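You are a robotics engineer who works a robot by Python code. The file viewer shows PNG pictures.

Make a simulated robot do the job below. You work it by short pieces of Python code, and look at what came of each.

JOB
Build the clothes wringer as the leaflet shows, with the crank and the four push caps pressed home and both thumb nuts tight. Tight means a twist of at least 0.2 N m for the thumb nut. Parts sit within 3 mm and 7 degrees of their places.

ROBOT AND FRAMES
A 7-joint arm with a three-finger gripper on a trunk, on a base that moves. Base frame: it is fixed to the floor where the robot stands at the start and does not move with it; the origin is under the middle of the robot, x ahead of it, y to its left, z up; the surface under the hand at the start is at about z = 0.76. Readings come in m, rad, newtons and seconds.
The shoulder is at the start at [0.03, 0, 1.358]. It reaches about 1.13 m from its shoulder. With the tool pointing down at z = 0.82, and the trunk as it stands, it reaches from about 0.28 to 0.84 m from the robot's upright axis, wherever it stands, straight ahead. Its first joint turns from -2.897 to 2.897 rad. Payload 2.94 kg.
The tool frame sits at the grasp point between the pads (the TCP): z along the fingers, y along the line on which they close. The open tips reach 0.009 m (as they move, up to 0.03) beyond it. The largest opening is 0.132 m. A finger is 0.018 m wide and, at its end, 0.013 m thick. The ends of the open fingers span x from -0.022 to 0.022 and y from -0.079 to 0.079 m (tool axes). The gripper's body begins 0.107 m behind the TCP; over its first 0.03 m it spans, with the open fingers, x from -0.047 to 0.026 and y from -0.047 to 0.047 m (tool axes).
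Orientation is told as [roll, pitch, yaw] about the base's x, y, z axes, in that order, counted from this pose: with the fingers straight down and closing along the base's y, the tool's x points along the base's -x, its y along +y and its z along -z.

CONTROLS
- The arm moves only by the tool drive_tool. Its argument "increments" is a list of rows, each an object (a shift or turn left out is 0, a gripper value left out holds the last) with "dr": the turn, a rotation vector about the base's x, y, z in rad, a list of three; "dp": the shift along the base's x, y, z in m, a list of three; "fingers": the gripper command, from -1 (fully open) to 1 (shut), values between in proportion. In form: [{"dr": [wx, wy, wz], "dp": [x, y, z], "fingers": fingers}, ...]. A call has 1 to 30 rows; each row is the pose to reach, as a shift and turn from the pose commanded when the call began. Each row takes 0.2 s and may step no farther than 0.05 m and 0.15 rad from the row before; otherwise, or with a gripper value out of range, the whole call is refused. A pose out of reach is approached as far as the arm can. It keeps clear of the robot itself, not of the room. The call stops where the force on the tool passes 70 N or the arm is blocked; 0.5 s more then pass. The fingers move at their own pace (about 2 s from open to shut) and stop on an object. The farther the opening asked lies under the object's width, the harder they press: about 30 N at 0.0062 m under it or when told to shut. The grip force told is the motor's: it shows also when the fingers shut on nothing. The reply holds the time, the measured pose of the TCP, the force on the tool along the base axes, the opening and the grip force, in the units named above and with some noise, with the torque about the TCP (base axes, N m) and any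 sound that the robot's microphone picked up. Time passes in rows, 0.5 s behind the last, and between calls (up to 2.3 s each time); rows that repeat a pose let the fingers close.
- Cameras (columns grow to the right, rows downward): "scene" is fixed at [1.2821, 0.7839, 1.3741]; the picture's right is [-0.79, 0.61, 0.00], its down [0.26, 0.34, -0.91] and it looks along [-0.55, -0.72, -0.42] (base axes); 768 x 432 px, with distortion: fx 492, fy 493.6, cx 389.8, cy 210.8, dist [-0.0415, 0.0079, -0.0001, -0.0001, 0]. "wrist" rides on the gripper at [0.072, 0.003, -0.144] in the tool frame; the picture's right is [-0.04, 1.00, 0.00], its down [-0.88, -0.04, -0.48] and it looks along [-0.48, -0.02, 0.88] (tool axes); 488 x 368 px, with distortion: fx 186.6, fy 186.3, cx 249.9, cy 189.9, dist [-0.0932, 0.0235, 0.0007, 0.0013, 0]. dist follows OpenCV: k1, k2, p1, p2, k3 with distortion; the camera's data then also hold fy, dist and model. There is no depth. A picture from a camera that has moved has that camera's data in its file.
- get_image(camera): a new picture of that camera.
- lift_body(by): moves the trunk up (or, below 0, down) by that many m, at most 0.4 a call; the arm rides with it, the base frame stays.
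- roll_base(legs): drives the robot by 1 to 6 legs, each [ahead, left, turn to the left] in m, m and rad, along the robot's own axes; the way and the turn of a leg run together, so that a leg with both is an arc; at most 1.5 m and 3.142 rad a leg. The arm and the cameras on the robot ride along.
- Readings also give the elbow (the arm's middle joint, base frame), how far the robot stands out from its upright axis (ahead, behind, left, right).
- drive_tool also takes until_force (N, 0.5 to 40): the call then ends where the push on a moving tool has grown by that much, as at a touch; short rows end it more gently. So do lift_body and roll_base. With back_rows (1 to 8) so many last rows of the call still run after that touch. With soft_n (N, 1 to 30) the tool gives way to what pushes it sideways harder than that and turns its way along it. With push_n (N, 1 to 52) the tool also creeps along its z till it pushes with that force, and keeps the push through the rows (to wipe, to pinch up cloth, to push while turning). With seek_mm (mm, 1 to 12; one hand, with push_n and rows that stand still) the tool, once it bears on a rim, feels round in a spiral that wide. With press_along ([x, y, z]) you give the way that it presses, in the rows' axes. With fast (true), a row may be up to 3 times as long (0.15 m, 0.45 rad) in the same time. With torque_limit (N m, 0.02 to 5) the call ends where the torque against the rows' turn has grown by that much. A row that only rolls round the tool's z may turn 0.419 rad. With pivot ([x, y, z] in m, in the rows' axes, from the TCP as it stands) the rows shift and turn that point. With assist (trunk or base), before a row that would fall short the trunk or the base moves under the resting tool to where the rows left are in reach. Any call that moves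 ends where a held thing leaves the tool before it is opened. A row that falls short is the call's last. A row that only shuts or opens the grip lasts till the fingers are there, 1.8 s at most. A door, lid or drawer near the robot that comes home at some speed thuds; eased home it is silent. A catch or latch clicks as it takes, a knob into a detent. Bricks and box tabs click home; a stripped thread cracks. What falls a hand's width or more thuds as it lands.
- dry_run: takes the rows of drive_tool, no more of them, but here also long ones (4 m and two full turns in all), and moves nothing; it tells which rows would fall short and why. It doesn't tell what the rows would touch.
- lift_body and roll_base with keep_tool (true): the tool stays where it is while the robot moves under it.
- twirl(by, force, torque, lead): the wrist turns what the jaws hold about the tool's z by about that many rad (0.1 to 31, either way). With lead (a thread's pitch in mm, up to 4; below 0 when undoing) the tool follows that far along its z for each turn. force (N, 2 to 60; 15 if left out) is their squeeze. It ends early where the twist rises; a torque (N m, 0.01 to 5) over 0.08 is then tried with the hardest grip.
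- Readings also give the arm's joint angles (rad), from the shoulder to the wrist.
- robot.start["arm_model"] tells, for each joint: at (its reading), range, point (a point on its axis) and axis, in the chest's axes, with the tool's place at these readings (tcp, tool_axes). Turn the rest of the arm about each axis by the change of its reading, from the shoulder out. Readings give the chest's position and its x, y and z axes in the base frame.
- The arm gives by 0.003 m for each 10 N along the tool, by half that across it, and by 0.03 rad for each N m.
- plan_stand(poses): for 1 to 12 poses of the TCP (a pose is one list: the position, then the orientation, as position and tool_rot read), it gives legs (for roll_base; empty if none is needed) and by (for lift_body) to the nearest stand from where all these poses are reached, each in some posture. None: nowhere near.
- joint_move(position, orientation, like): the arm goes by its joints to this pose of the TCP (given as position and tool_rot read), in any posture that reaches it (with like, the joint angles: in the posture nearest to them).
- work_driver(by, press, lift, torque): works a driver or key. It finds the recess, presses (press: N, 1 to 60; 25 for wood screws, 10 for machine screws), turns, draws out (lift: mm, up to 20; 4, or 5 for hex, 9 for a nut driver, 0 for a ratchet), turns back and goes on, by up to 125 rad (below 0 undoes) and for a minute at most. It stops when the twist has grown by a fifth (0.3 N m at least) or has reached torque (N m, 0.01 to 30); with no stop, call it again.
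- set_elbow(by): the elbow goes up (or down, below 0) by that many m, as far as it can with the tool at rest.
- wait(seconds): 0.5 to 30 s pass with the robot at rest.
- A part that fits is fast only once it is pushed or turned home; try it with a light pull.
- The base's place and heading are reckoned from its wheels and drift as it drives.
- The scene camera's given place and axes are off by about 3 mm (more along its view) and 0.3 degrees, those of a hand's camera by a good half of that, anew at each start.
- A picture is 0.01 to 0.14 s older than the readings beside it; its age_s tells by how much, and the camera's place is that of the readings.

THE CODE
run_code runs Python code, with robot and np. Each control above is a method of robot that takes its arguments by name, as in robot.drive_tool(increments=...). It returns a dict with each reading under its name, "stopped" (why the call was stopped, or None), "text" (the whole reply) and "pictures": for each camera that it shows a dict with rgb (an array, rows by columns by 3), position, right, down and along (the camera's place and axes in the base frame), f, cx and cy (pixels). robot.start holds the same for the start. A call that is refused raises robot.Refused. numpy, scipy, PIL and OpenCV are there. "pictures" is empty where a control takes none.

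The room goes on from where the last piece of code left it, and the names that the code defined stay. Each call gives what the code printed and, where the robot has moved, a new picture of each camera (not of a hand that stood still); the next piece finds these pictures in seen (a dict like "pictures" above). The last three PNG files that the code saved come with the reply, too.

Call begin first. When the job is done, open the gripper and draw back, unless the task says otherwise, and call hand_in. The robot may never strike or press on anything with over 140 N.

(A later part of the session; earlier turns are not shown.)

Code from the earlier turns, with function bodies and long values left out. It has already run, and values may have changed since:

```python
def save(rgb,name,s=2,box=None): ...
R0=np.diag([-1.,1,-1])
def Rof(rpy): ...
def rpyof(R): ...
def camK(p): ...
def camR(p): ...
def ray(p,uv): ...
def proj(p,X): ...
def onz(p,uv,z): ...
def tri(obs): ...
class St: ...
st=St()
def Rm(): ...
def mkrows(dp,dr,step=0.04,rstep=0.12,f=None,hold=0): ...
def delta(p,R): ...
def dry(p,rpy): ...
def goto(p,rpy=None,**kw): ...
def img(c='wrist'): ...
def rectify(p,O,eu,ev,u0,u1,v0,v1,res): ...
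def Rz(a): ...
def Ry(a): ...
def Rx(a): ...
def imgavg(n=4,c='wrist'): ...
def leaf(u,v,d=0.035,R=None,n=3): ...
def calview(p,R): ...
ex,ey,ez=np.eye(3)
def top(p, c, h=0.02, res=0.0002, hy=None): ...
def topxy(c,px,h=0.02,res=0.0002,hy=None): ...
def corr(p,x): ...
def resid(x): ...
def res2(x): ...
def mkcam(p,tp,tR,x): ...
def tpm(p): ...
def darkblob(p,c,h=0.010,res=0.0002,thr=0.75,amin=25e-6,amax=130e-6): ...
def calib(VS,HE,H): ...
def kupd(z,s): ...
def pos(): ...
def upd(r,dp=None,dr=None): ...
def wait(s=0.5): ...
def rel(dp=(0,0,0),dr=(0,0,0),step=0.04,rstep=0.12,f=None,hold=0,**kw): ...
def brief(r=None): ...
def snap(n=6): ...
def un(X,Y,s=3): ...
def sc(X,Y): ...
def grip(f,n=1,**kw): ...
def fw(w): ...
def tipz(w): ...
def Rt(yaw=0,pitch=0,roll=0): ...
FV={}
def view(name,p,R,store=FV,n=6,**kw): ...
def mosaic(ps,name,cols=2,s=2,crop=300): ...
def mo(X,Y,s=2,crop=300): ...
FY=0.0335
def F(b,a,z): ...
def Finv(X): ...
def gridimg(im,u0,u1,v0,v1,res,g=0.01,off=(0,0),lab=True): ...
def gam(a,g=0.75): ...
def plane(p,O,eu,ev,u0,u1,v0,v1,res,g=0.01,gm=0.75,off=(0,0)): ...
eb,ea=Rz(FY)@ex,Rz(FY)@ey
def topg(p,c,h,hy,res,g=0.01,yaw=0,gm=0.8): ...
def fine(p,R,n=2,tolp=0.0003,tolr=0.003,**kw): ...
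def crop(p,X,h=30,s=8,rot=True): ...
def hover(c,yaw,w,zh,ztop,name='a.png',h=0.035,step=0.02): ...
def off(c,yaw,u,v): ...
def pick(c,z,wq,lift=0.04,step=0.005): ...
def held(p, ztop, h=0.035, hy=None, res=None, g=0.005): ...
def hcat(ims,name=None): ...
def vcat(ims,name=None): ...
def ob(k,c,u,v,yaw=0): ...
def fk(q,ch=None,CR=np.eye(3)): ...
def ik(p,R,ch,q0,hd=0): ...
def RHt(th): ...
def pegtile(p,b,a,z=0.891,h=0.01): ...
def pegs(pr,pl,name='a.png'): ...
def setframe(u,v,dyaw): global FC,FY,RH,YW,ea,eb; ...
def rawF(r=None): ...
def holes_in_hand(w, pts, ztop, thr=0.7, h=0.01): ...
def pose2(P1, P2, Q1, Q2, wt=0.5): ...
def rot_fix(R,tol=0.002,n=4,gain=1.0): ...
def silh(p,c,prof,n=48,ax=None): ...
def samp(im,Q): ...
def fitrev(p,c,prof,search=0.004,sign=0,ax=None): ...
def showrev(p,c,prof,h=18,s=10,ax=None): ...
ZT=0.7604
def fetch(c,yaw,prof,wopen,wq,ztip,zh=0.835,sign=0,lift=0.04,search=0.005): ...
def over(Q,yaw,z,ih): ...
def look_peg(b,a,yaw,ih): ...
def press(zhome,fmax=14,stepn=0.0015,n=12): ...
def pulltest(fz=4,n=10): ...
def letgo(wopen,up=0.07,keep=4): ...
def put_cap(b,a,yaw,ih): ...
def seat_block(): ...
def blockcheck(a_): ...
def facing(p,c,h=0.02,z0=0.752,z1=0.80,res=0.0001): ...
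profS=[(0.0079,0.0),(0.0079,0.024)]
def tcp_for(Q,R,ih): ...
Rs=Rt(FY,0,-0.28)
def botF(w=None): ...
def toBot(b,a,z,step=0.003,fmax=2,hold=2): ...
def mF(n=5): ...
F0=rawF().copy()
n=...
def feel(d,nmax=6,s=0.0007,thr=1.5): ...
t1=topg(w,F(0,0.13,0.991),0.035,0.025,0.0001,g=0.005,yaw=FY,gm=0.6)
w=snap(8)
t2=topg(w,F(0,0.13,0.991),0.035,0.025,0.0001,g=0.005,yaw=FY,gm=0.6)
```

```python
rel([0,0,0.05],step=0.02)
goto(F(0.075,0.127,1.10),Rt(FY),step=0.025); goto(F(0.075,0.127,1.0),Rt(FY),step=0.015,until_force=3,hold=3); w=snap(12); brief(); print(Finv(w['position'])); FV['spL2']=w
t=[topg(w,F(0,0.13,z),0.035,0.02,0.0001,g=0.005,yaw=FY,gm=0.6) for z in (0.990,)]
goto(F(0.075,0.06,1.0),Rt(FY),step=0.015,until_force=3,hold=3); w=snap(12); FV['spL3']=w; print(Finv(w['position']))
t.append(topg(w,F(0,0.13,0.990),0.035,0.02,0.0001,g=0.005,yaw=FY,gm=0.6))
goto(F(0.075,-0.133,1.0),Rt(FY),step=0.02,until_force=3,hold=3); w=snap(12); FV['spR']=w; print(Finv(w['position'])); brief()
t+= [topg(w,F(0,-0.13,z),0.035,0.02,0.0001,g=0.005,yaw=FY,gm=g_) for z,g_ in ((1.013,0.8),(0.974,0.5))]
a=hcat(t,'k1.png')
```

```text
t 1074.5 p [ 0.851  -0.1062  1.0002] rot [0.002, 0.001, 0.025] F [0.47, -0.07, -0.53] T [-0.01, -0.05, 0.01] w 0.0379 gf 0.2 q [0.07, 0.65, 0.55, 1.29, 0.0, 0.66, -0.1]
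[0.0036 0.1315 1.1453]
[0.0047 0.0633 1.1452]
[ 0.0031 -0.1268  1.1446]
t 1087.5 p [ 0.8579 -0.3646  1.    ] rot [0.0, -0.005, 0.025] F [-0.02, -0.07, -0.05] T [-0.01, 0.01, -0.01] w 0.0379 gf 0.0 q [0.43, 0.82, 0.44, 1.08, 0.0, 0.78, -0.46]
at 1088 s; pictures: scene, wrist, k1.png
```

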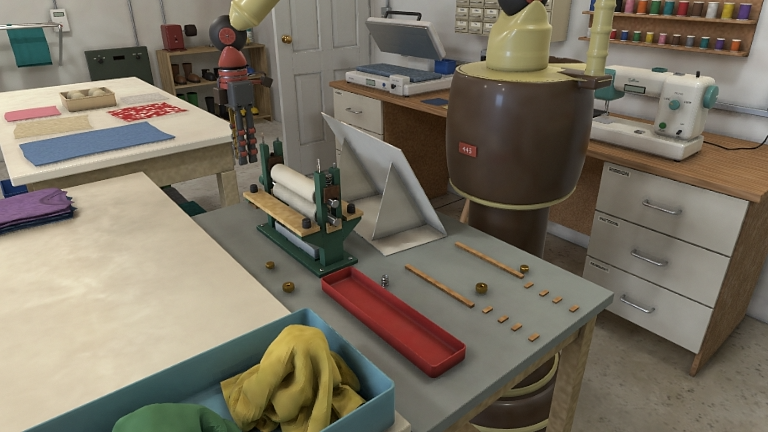

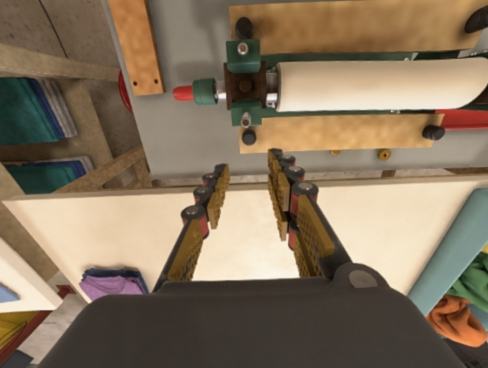

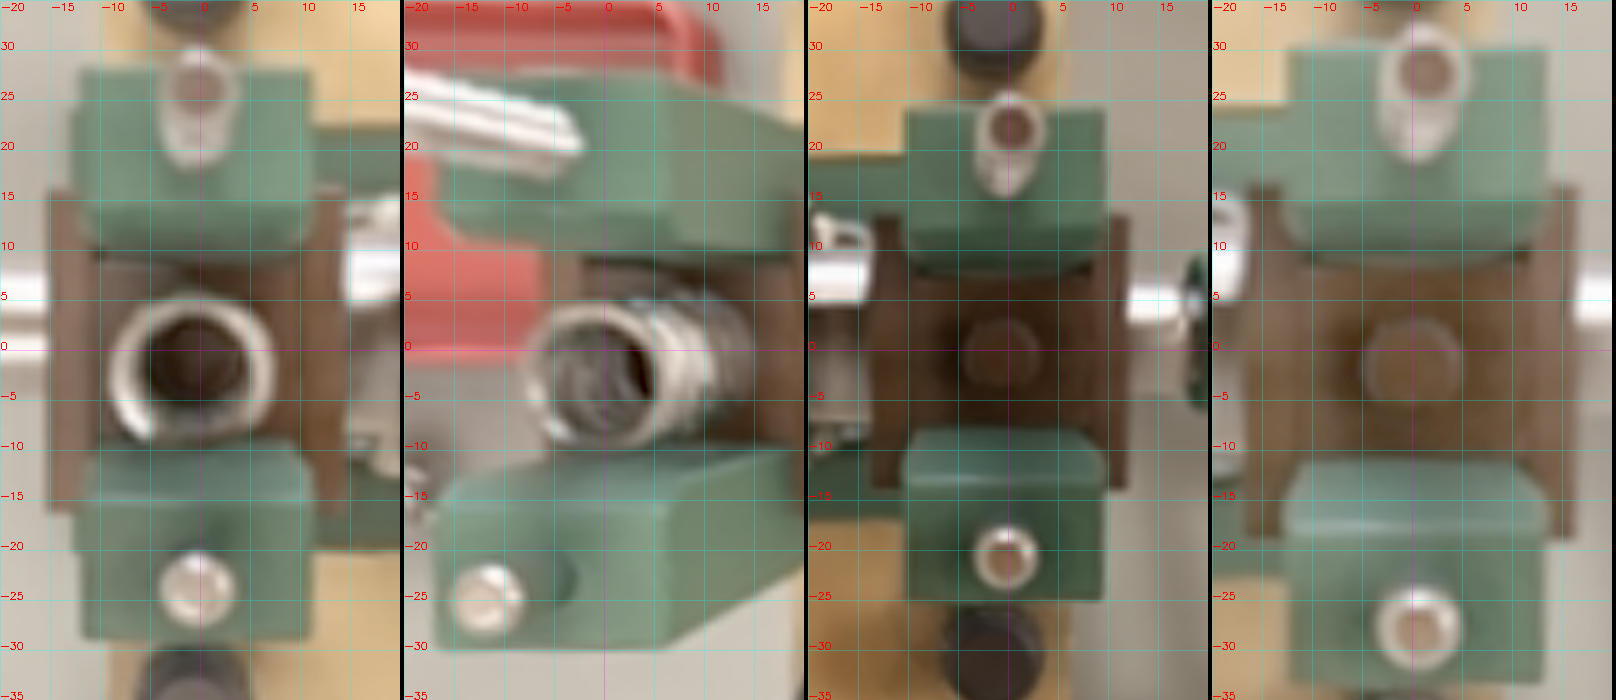

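```python
rel([0,0,0.11],step=0.025)
goto([0.80,0.039,1.11],Rt(FY),step=0.03); goto([0.731,0.039,0.95],Rt(FY),step=0.025)
w,t=fetch([0.7315,0.0392],FY,profS,0.036,0.010,ZT+0.017,zh=0.845)
a=hcat(t,'k1.png')
```

```text
seen at [0.7315 0.0403 0.7604] shift [0.  1.1 0. ] 1.5
t 1104.2 p [0.7315 0.0398 0.8053] rot [0.0, 0.002, 0.025] F [0.1, 0.2, -0.2] T [0.02, 0.04, -0.01] w 0.0364 gf 0.0 q [-0.19, 0.82, 0.75, 1.31, -0.0, 0.26, 0.18]
t 1106.0 p [0.7313 0.0398 0.8052] rot [0.002, -0.003, 0.026] F [0.14, 0.29, 0.83] T [0.04, -0.03, -0.03] w 0.0161 gf 30.0 q [-0.19, 0.81, 0.75, 1.31, 0.01, 0.25, 0.16]
t 1107.4 p [0.7315 0.0395 0.845 ] rot [0.002, -0.001, 0.026] F [-0.64, -0.16, 0.18] T [0.0, -0.02, -0.03] w 0.0161 gf 29.7 q [-0.19, 0.72, 0.75, 1.38, 0.01, 0.28, 0.16]
in hand [-0.3  0.6 44.8] 1.82
at 1107 s; pictures: scene, wrist, k1.png
```

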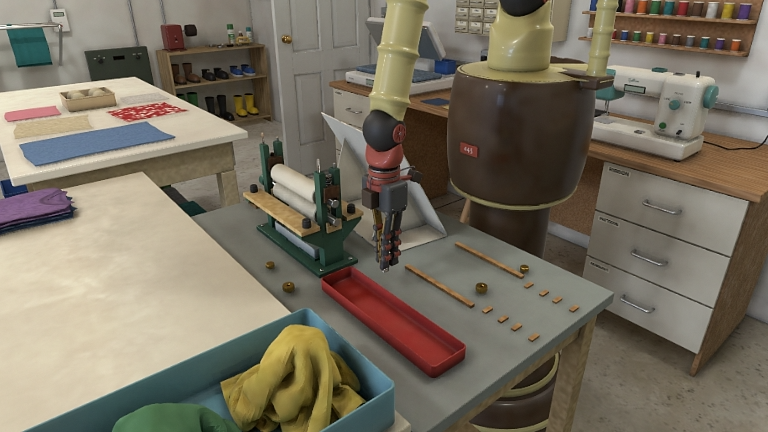

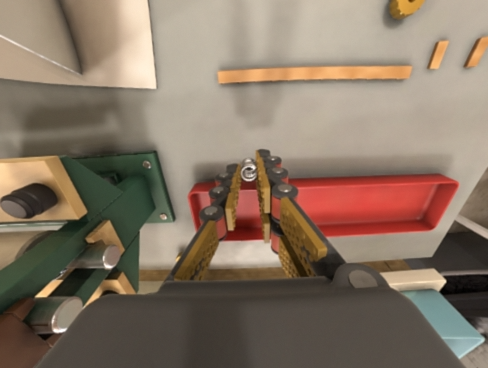

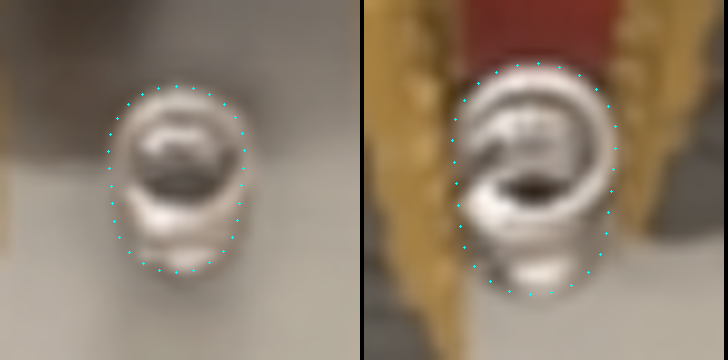

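```python
st.ih=np.array([-0.0001,0.0007,0.0448])
rel([0,0,1.12-pos()[2]],step=0.03)
P=tcp_for(F(-0.0009,-0.128,1.05),Rs,st.ih); dry(P,[-0.28,0,FY])
goto([P[0],P[1],1.12],Rs,step=0.025); fine(P,Rs); print(rot_fix(Rs))
toBot(-0.0009,-0.128,1.002,step=0.005,hold=3)
for i in range(3): wait(0.5)
w=snap(10); print(botF()); brief()
a=hcat([topg(w,F(0,-0.13,1.002),0.035,0.025,0.0001,g=0.005,yaw=FY),topg(w,F(0,-0.13,1.013),0.035,0.025,0.0001,g=0.005,yaw=FY)],'k1.png')
```

```text
every row is in reach
[ 0.002  -0.0019  0.0015]
[  -0.8 -128.5 1002.5] [ 0.3 -0.2  0.3] None 0.0161
[  -1.2178 -128.375  1002.513 ]
t 1123.8 p [ 0.7815 -0.3517  1.0457] rot [-0.282, 0.002, 0.024] F [0.13, -0.09, -0.37] T [-0.04, 0.03, -0.01] w 0.0161 gf 30.0 q [0.35, 0.5, 0.6, 1.39, -0.48, 0.59, 0.02]
at 1124 s; pictures: scene, wrist, k1.png
```

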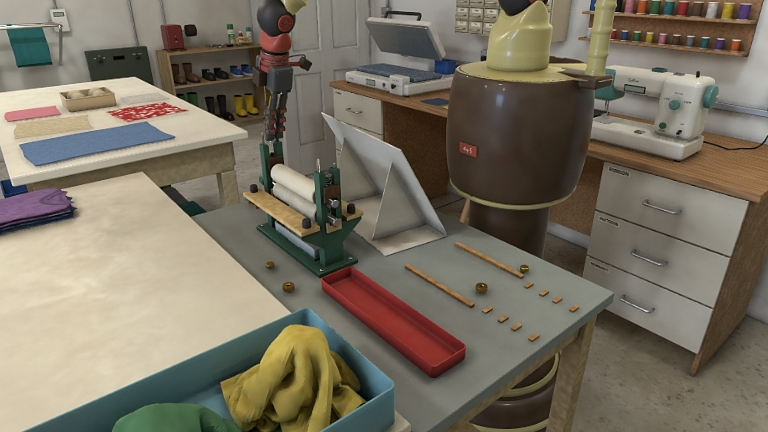

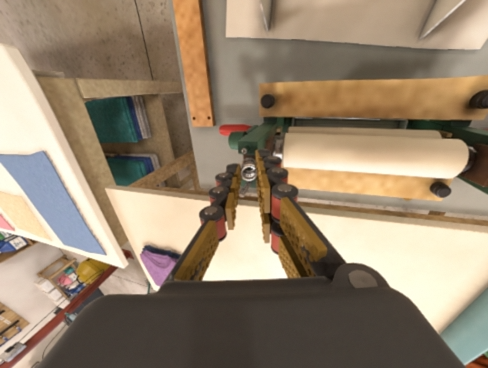

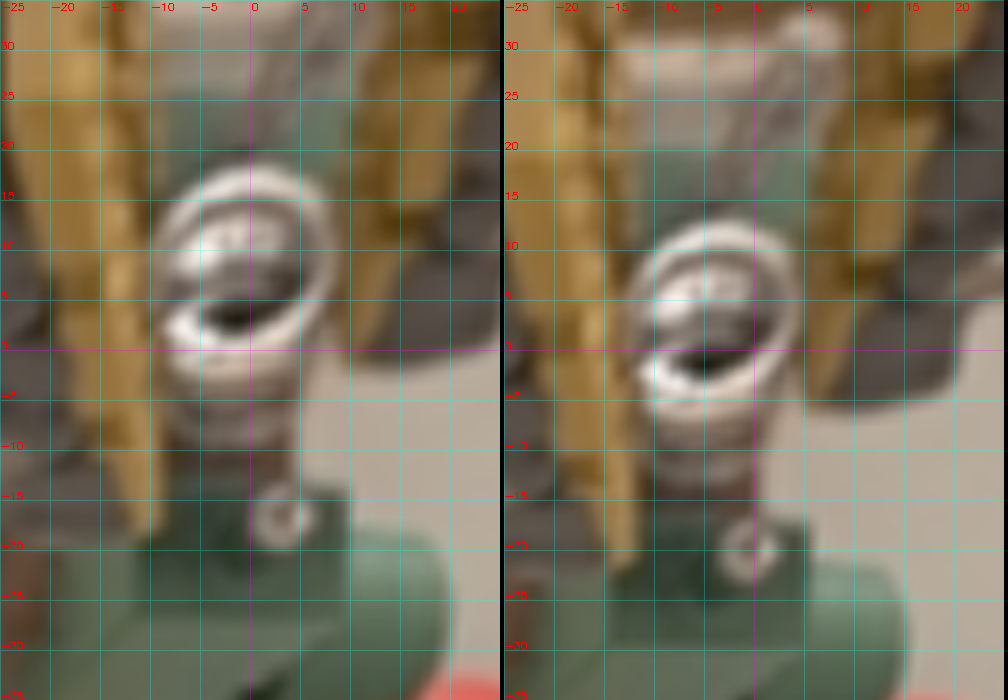

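```python
toBot(-0.0009,-0.1275,1.001)
r=toBot(-0.0009,-0.1275,0.978)
if not r['stopped']:
    r=toBot(-0.0009,-0.1290,0.978,step=0.001)
    for i in range(10):
        r=rel([0,0,-0.0012],step=0.001,hold=3); f_=rawF(); print(botF().round(1),f_.round(1),r['gripper_width'],r.get('heard',''))
        if np.linalg.norm(f_)>1.5: break
```

```text
[  -1.2 -127.2 1001.1] [ 0.1 -0.3 -0.4] None 0.0161
[  -0.9 -127.7  977.9] [-0.1  0.  -0. ] None 0.0161
[  -0.9 -129.2  977.8] [-0.1  0.1 -0.1] None 0.0161
[  -0.5 -129.   976.9] [0.  0.2 0.1] 0.0161 
[  -0.2 -129.2  975.9] [-0.2 -0.3 -0.1] 0.0161 
[  -0.3 -129.3  974.8] [ 0.2 -0.2  0.1] 0.0161 
[  -0.8 -129.3  973.9] [ 0.3 -0.   0.1] 0.0161 
[  -0.8 -129.3  973. ] [0.  0.2 0.1] 0.0161 
[  -0.8 -129.3  971.4] [-0.1  0.2  0.1] 0.0161 
[  -0.7 -129.3  970.2] [ 0.2  0.1 -0.2] 0.0161 
[  -0.5 -129.3  969.2] [ 0.1 -0.9  2.4] 0.0161
at 1137 s; pictures: scene, wrist
```

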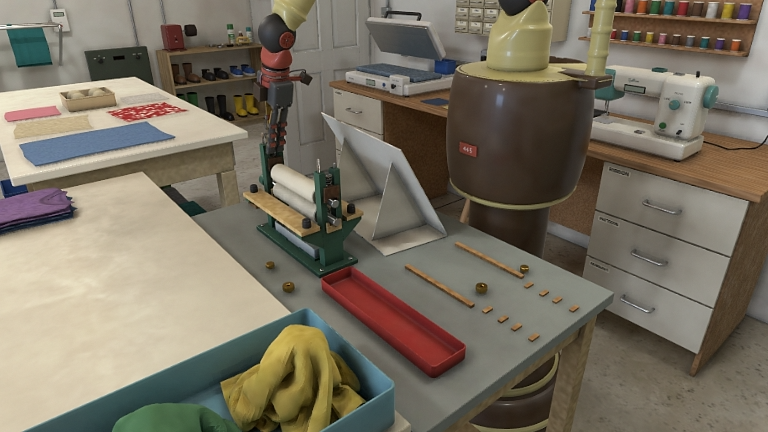

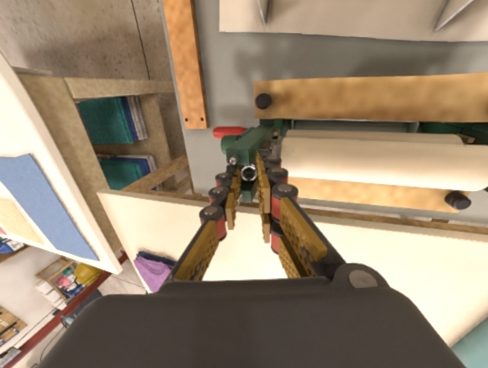

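```python
rel([0,0,0.0013],step=0.001,hold=3); print(botF().round(1),mF().round(2))
feel(ea,nmax=5)
```

```text
[  -0.4 -129.4  970.3] [ 0.34 -1.44  0.41]
[  -0.5 -129.   970. ] [-0.05 -2.15 -0.09] 0.0161 
back [  -0.6 -129.6  969.7] [ 0.7  -1.54  0.17]
at 1143 s; pictures: scene, wrist
```

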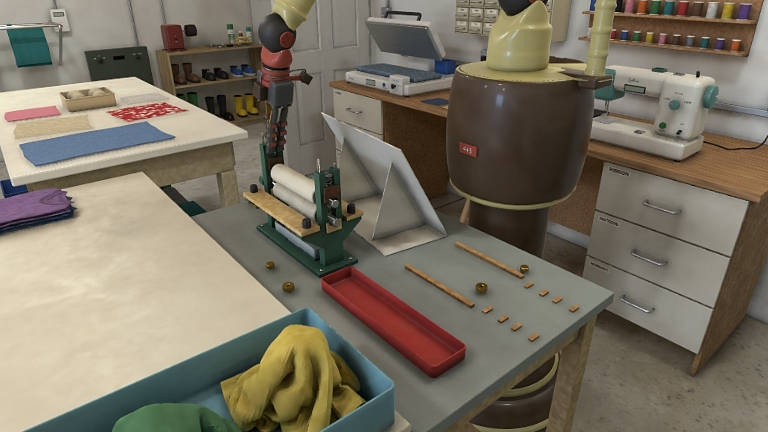

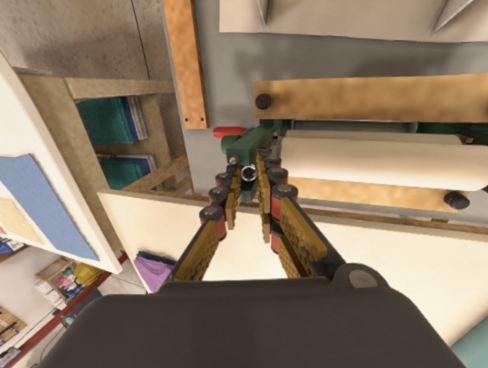

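```python
rel(-ea*0.0007,step=0.001,hold=3); print(botF().round(1),mF().round(2))
for ww in (0.020,0.026,0.032,0.038):
    r=grip(fw(ww),3); print(r['gripper_width'],rawF().round(1),r.get('heard',''))
r=rel([0,0,0.035],step=0.004,until_force=3,hold=2); brief()
rel([0,0,0.05],step=0.02)
goto(F(0.075,-0.133,1.10),Rt(FY),step=0.025); goto(F(0.075,-0.133,1.0),Rt(FY),step=0.015,until_force=3,hold=3); w=snap(12); brief(); print(Finv(w['position'])); FV['spR2']=w
t=[topg(w,F(0,-0.13,z),0.035,0.02,0.0001,g=0.005,yaw=FY,gm=0.6) for z in (0.990,1.013)]
goto(F(0.075,-0.06,1.0),Rt(FY),step=0.015,until_force=3,hold=3); w=snap(12); FV['spR3']=w; print(Finv(w['position']))
t+=[topg(w,F(0,-0.13,z),0.035,0.02,0.0001,g=0.005,yaw=FY,gm=0.6) for z in (0.990,1.013)]
a=hcat(t,'k1.png')
```

```text
[  -0.6 -130.6  969.6] [ 0.01  0.05 -0.25]
0.02 [ 0.  -0.3  1.2] 
0.0264 [ 0.4 -0.1  2.4] 
0.0323 [0. 0. 1.] 
0.0385 [0.2 0.  0. ] 
t 1151.7 p [ 0.7817 -0.3532  1.0477] rot [-0.289, -0.004, 0.024] F [-0.31, -0.18, 0.15] T [-0.04, 0.0, 0.0] w 0.0385 gf 0.1 q [0.35, 0.5, 0.61, 1.38, -0.49, 0.59, 0.02]
t 1160.3 p [ 0.8575 -0.3651  1.0005] rot [-0.002, 0.0, 0.024] F [-0.13, -0.15, -0.06] T [-0.01, 0.0, 0.02] w 0.0385 gf 0.0 q [0.43, 0.83, 0.44, 1.09, -0.0, 0.79, -0.45]
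[ 0.0034 -0.1268  1.1455]
[ 0.0042 -0.0543  1.1446]
at 1164 s; pictures: scene, wrist, k1.png
```

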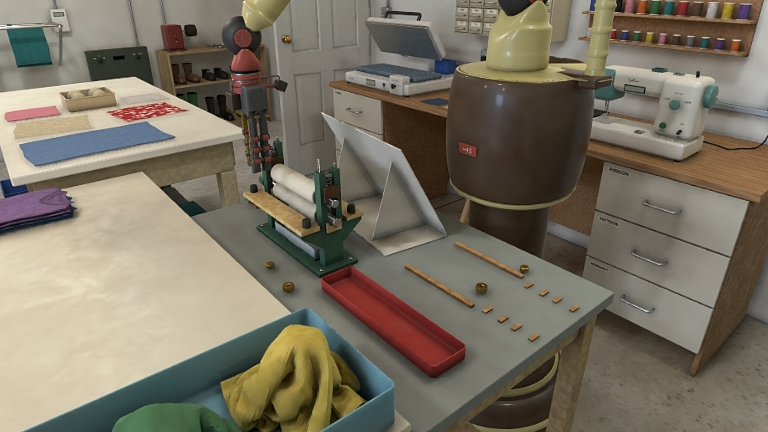

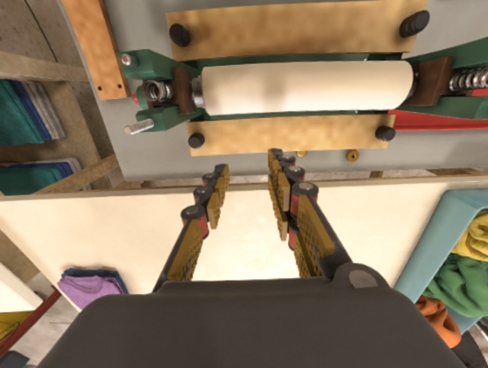

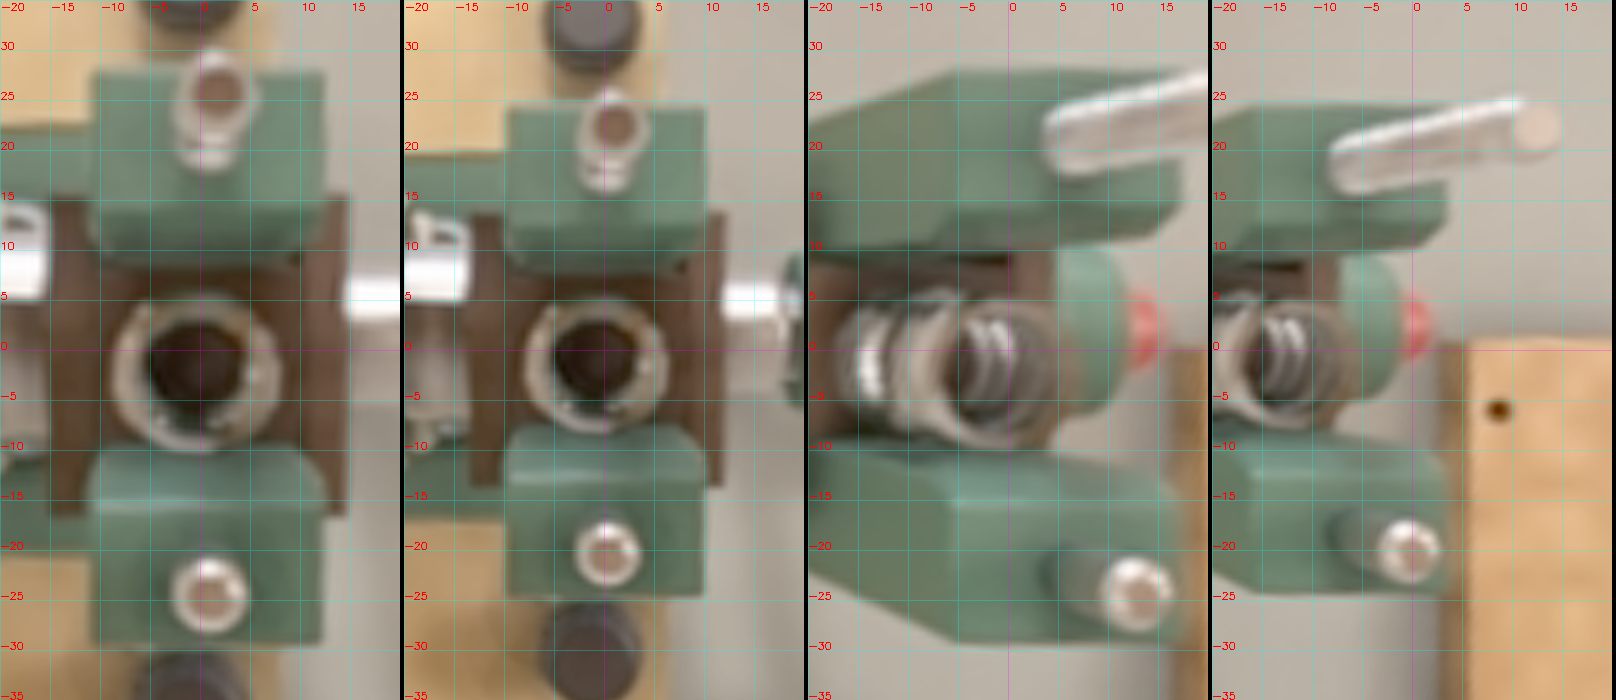

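```python
w=FV['spR3']
def ontool(w,uv,x):
    X=onz(w,uv,0.9); o=w['tR'].T@(w['position']-w['tp']); d=w['tR'].T@(np.ravel(X)-w['position']); t=(x-o[0])/d[0]; return (o+t*d)*1000
for uv in [(183,213),(170,250),(155,288),(203,178),(214,166)]: print('single',uv,ontool(w,uv,0.010).round(1))
for uv in [(318,190),(345,240),(378,275),(296,156)]: print('pair',uv,ontool(w,uv,0.023).round(1))
view('cp1',[0.90,-0.13,1.0],Rt(FY),step=0.02,until_force=3)
w=FV['cp1']
a=hcat([topg(FV[k],[0.92,-0.15,z],0.10,0.10,0.0004,g=0.02,yaw=0) for k in ('cp1','spR3') for z in (0.772,)]+[topg(FV['cp1'],[0.92,-0.15,0.881],0.10,0.10,0.0004,g=0.02,yaw=0)],'k1.png')
```

```text
single (183, 213) [ 10.  -37.  -56.5]
single (170, 250) [ 10.  -34.  -85.6]
single (155, 288) [  10.   -32.9 -104.5]
single (203, 178) [ 10.  -35.8  -7.6]
single (214, 166) [ 10.  -31.2  19. ]
pair (318, 190) [ 23.   39.  -58.9]
pair (345, 240) [ 23.   36.7 -96.5]
pair (378, 275) [  23.    40.1 -111.5]
pair (296, 156) [23.  40.1 -1.2]
t 1172.6 p [ 0.9003 -0.1304  1.0011] rot [0.006, 0.003, 0.025] F [-0.16, -0.14, -0.07] T [0.01, 0.02, 0.0] w 0.0385 gf 0.1 q [0.1, 0.78, 0.47, 1.14, 0.01, 0.76, -0.13]
at 1173 s; pictures: scene, wrist, k1.png
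```

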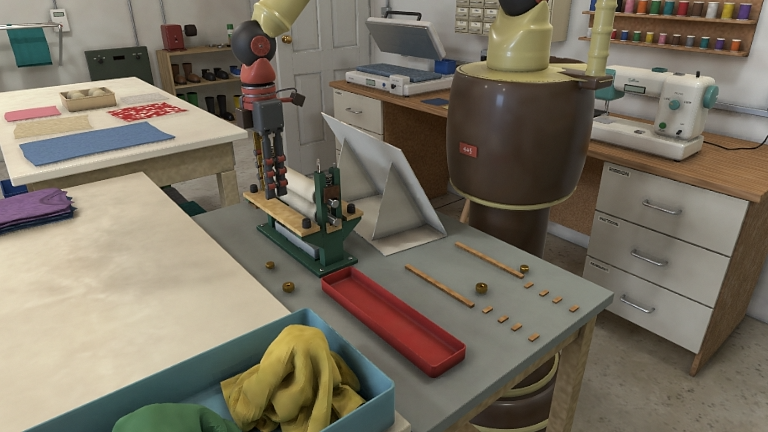

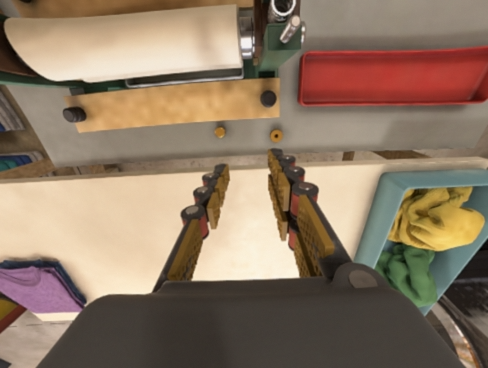

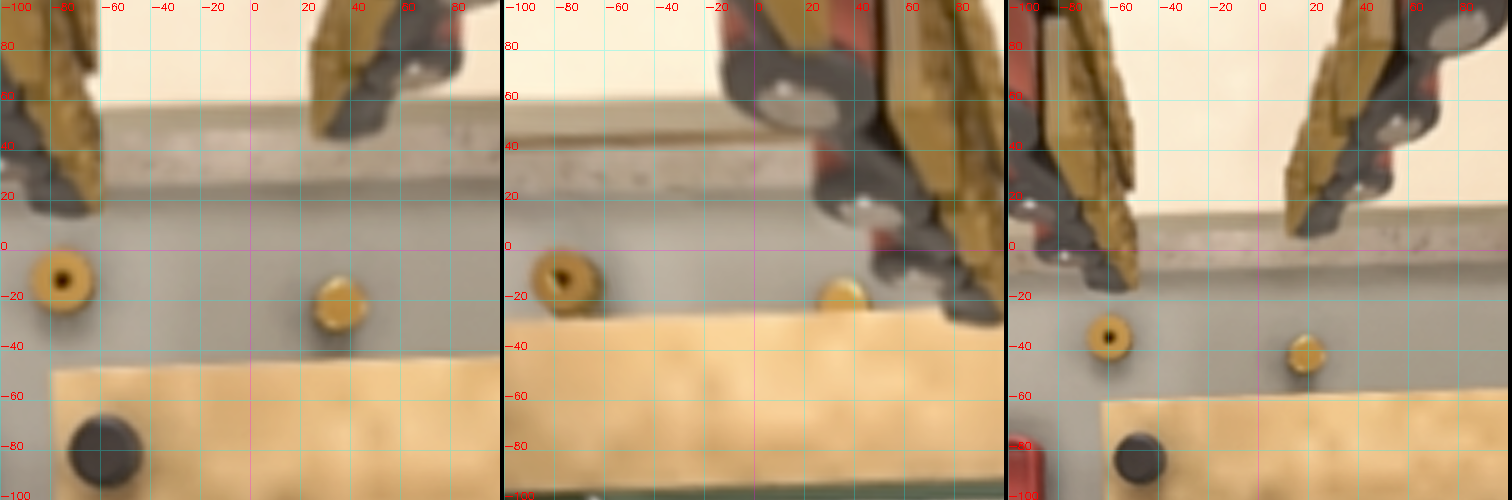

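```python
rel([0,0,0.11],step=0.025)
goto([0.70,0.15,1.11],Rt(0),step=0.035); 
dry([0.44,0.195,0.85],[0,0,0])
goto([0.44,0.195,0.95],Rt(0),step=0.03); grip(fw(0.04),2)
w=view('c2a',[0.44,0.195,0.85],Rt(0),step=0.015,until_force=3,n=10)
a=hcat([topg(w,[0.44,0.195,0.772],0.035,0.035,0.0001,g=0.005)],'k1.png')
```

```text
every row is in reach
t 1187.0 p [0.4396 0.1952 0.8508] rot [0.002, 0.002, -0.001] F [-0.03, -0.19, -0.21] T [0.01, 0.01, -0.01] w 0.0403 gf 0.0 q [-0.82, 0.33, 1.2, 1.59, 0.19, 0.02, 0.64]
at 1187 s; pictures: scene, wrist, k1.png
```

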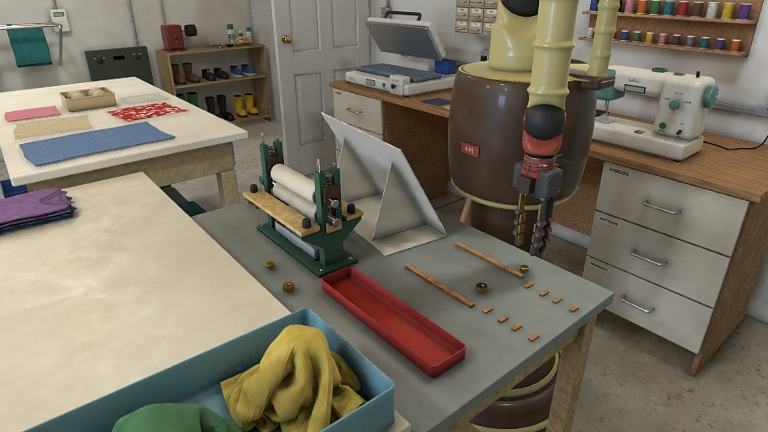

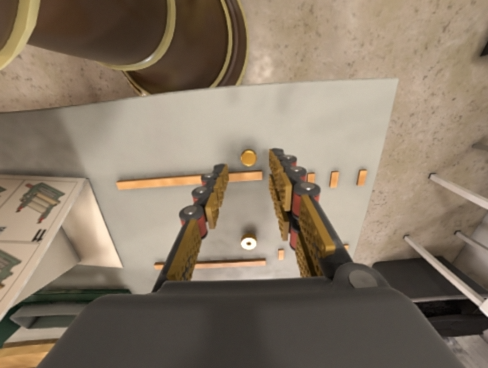

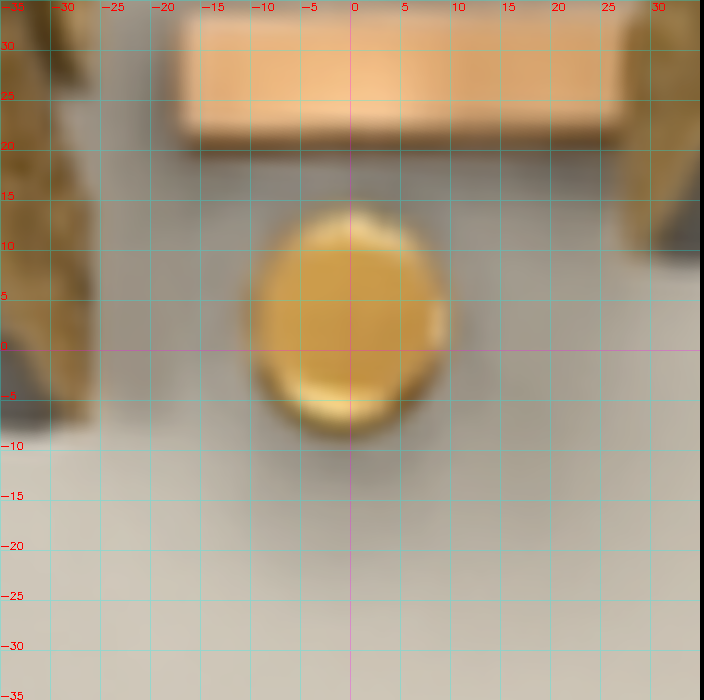

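```python
Rv=Rt(0,0,-1.0); Pv=np.array([0.4435,0.1953,0.775])-Rv@np.array([0,0,0.10])+np.array([0.0,0,0.01]); print(Pv)
r=dry(Pv,[-1.0,0,0])
```

```text
[0.4435 0.2794 0.839 ]
every row is in reach
at 1187 s; pictures: scene, wrist
```

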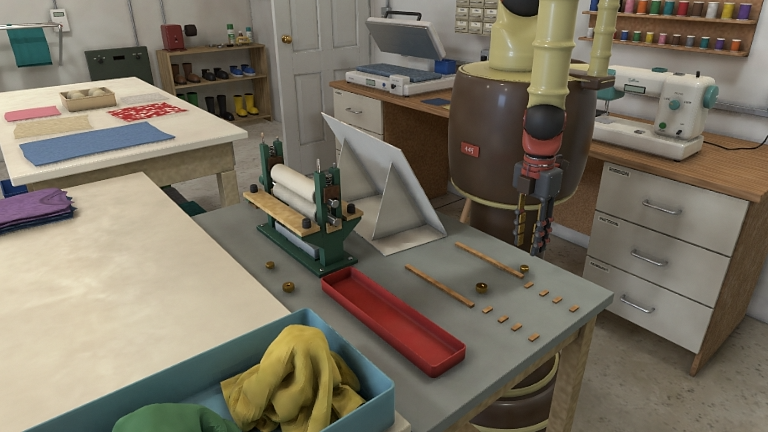

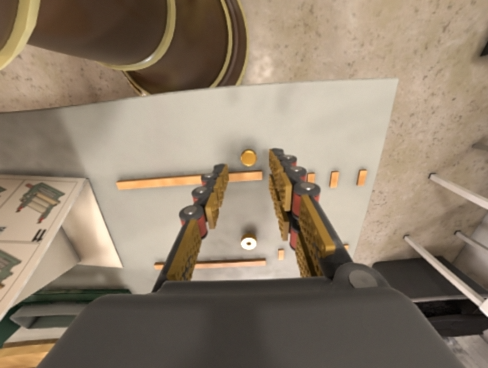

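```python
w=view('c2b',Pv,Rv,step=0.015,rstep=0.08,until_force=3,n=14); print(w['position'])
a=hcat([facing(w,[0.4435,0.1953],h=0.03,z0=0.745,z1=0.795),topg(w,[0.44,0.195,0.772],0.035,0.035,0.00014,g=0.005)],'k1.png')
```

```text
t 1192.2 p [0.4426 0.2794 0.8393] rot [-0.998, 0.004, 0.002] F [0.27, 0.16, -0.1] T [-0.01, 0.02, -0.01] w 0.0403 gf 0.1 q [-1.17, 1.57, -0.26, 1.53, 2.79, -1.27, -1.69]
[0.3717 0.4037 0.9143]
at 1192 s; pictures: scene, wrist, k1.png
```

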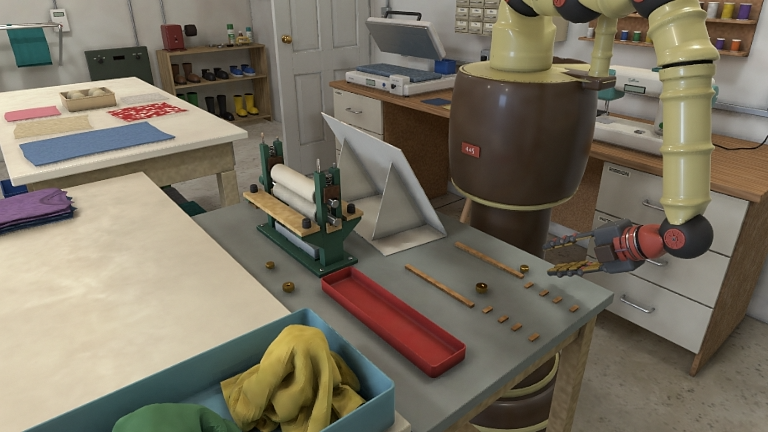

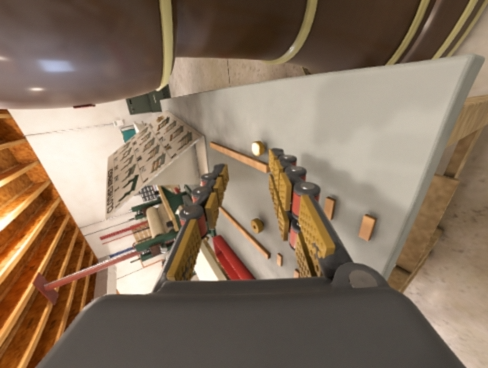

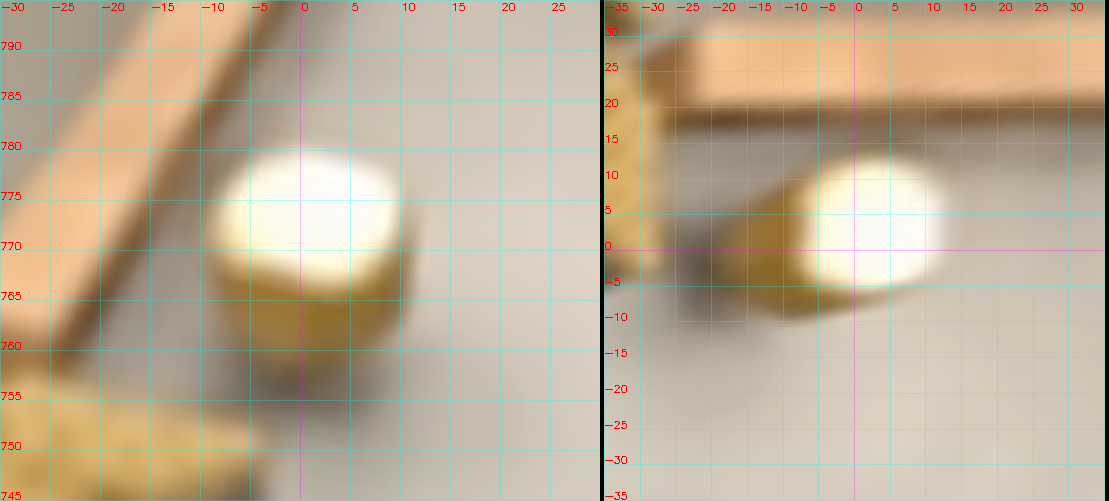

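```python
rel([0,0,0.08],step=0.02,hold=1); brief()
r=robot.joint_move(position=[0.50,0.24,0.98],orientation=[0,0,0.32],like=[-0.8,0.3,1.0,1.6,0.0,0.25,0.5]); upd(r); print(r['text']); brief()
```

```text
t 1193.7 p [0.4428 0.2804 0.9185] rot [-0.996, 0.003, 0.003] F [0.5, -0.5, -0.1] T [-0.01, -0.01, 0.0] w 0.0403 gf 0.1 q [-1.17, 1.39, -0.25, 1.67, 2.79, -1.29, -1.7]
clock: 1198.1
position: [0.5015, 0.2389, 0.9798]
tool_rot: [0.005, 0.001, 0.316]
wrist_force: [0.9, 0.1, -0.1]
wrist_torque: [0.0, 0.02, 0.03]
gripper_width: 0.0403
gripper_force: 0.0
joint angles: [-0.789, 0.637, -0.009, 2.316, 0.021, 0.19, 0.45]
elbow: [0.4085, 0.1452, 1.6455]
trunk travel left (down, up): [-0.417, 0.123]
robot x, y, heading: [0.1743, -0.065, 0.002]
stands out: [0.392, 0.278, 0.365, 0.27]
chest position: [0.1751, -0.0596, 1.3081]
chest axes: [[1.0, 0.0013, -0.0034], [-0.0013, 1.0, -0.0036], [0.0034, 0.0036, 1.0]]
t 1198.1 p [0.5015 0.2389 0.9798] rot [0.005, 0.001, 0.316] F [0.9, 0.1, -0.1] T [0.0, 0.02, 0.03] w 0.0403 gf 0.0 q [-0.79, 0.64, -0.01, 2.32, 0.02, 0.19, 0.45]
at 1198 s; pictures: scene, wrist
```

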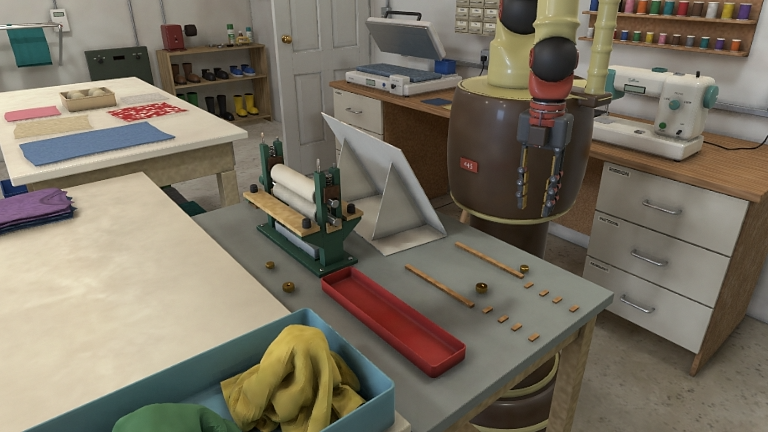

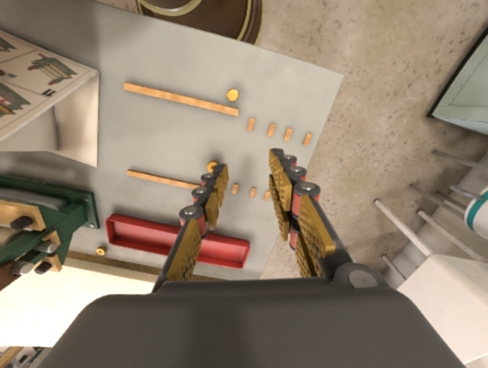

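```python
r=robot.lift_body(by=0.05); upd(r); brief()
grip(fw(0.030),2)
goto([0.4435,0.1953,0.90],Rt(0.32),step=0.02); 
goto([0.4435,0.1953,0.83],Rt(0.32),step=0.012,until_force=4); fine([0.4435,0.1953,0.83],Rt(0.32)); w=snap(10); brief()
profC=[(0.010,0.0046),(0.010,0.0120),(0.009,0.0128),(0.0045,0.0)]
c1,sc_=fitrev(w,[0.4435,0.1953,ZT],profC,0.004); print(c1,sc_)
a=hcat([showrev(w,c1,profC,h=30,s=10),topg(w,[c1[0],c1[1],0.769],0.035,0.035,0.0001,g=0.005,yaw=0.32)],'k1.png')
```

```text
t 1199.4 p [0.5001 0.2402 1.0299] rot [0.004, 0.001, 0.316] F [0.2, 0.6, 0.5] T [0.01, 0.01, 0.02] w 0.0403 gf 0.0 q [-0.79, 0.64, -0.01, 2.31, 0.02, 0.19, 0.46]
t 1207.1 p [0.4435 0.1957 0.8297] rot [-0.001, -0.001, 0.327] F [-0.26, 0.47, 0.07] T [0.02, -0.01, 0.01] w 0.03 gf 0.0 q [-0.82, 1.0, 0.26, 2.14, 0.0, -0.26, 0.5]
[0.4429 0.1948 0.7604] 1.5870304465394693
at 1207 s; pictures: scene, wrist, k1.png
```

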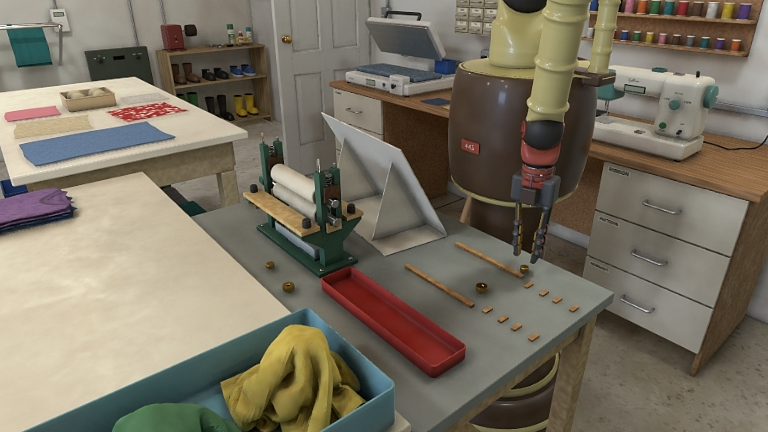

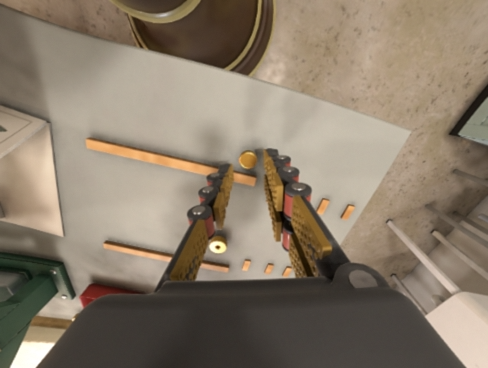

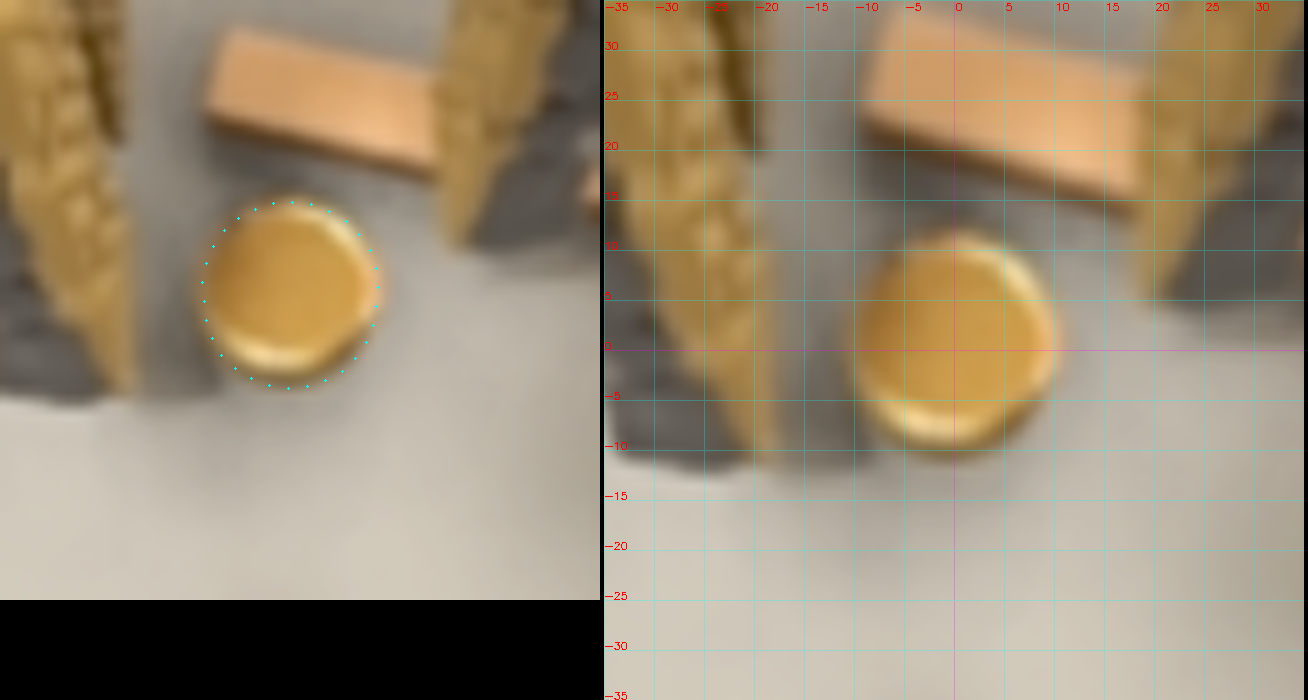

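```python
w=pick(c1-Rz(0.32)@ey*0.0005,0.7674+tipz(0.02),0.014,lift=0.04)
A=w['tR']@R0; X=w['tp']+w['tR']@np.array([-0.0003,0.0005,st.zg-ZT])
c2,sc_=fitrev(w,X,profC,0.002,0,ax=A); st.inhand=w['tR'].T@(c2-w['tp']); print((st.inhand*1000).round(2),sc_)
a=hcat([showrev(w,X,profC,h=26,s=10,ax=A),showrev(w,c2,profC,h=26,s=10,ax=A)],'k1.png')
```

```text
t 1209.4 p [0.4426 0.1941 0.7957] rot [-0.001, -0.001, 0.327] F [0.5, -0.1, 1.2] T [-0.01, 0.02, 0.02] w 0.03 gf 0.1 q [-0.82, 1.08, 0.28, 2.08, 0.0, -0.29, 0.5]
t 1211.2 p [0.4423 0.1941 0.7958] rot [-0.001, 0.001, 0.328] F [0.14, 0.12, 0.12] T [-0.02, 0.04, -0.02] w 0.0194 gf 18.7 q [-0.82, 1.08, 0.27, 2.07, -0.0, -0.29, 0.5]
t 1212.5 p [0.4424 0.1941 0.8361] rot [-0.001, 0.001, 0.328] F [0.26, -0.24, -0.21] T [0.02, -0.02, 0.0] w 0.0194 gf 17.4 q [-0.82, 0.98, 0.27, 2.14, -0.0, -0.25, 0.5]
[-1.9   1.2  35.42] 1.5622303942149807
at 1213 s; pictures: scene, wrist, k1.png
```

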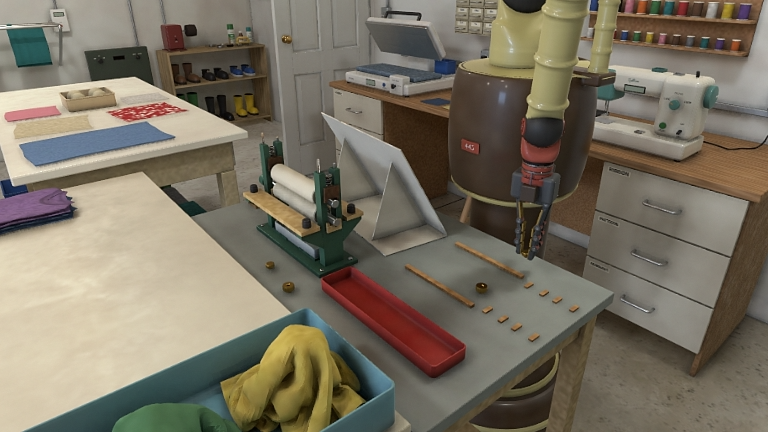

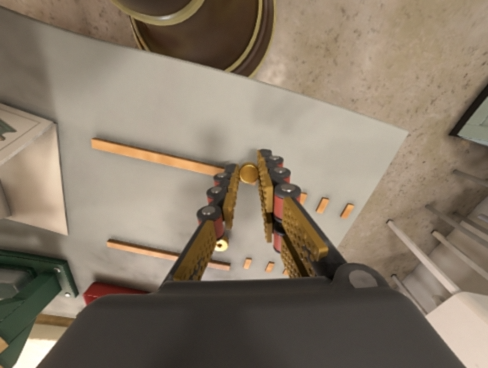

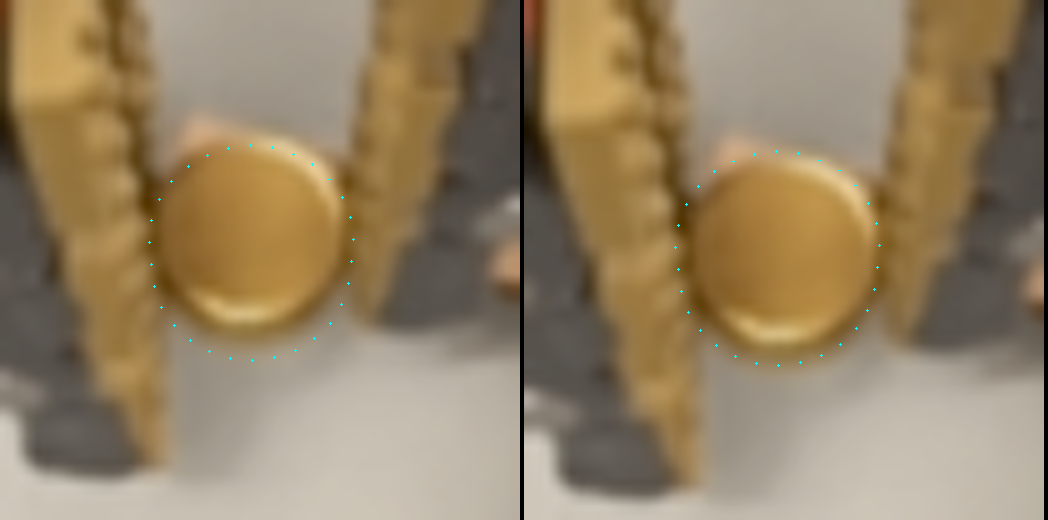

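```python
goto([0.52,0.10,0.86],Rt(0.32),step=0.015,hold=3); w=snap(14); brief()
A=w['tR']@R0; X=w['tp']+w['tR']@np.array([-0.0003,0.0007,st.zg-ZT])
c2,sc_=fitrev(w,X,profC,0.002,0,ax=A); print((w['tR'].T@(c2-w['tp'])*1000).round(2),sc_)
s=imgavg(10,'scene')
a=hcat([showrev(w,X,profC,h=20,s=14,ax=A),held(w,0.7732,h=0.02,res=0.00007,g=0.002),crop(s,X,h=20,s=14,rot=False)],'k1.png')
```

```text
t 1215.0 p [0.5199 0.1007 0.8607] rot [-0.007, 0.001, 0.318] F [0.12, -0.45, -0.31] T [-0.01, -0.03, 0.04] w 0.0194 gf 17.8 q [-0.48, 0.91, 0.27, 2.17, 0.03, -0.22, 0.14]
[-1.5   0.5  35.42] 1.6275025117009365
at 1215 s; pictures: scene, wrist, k1.png
```

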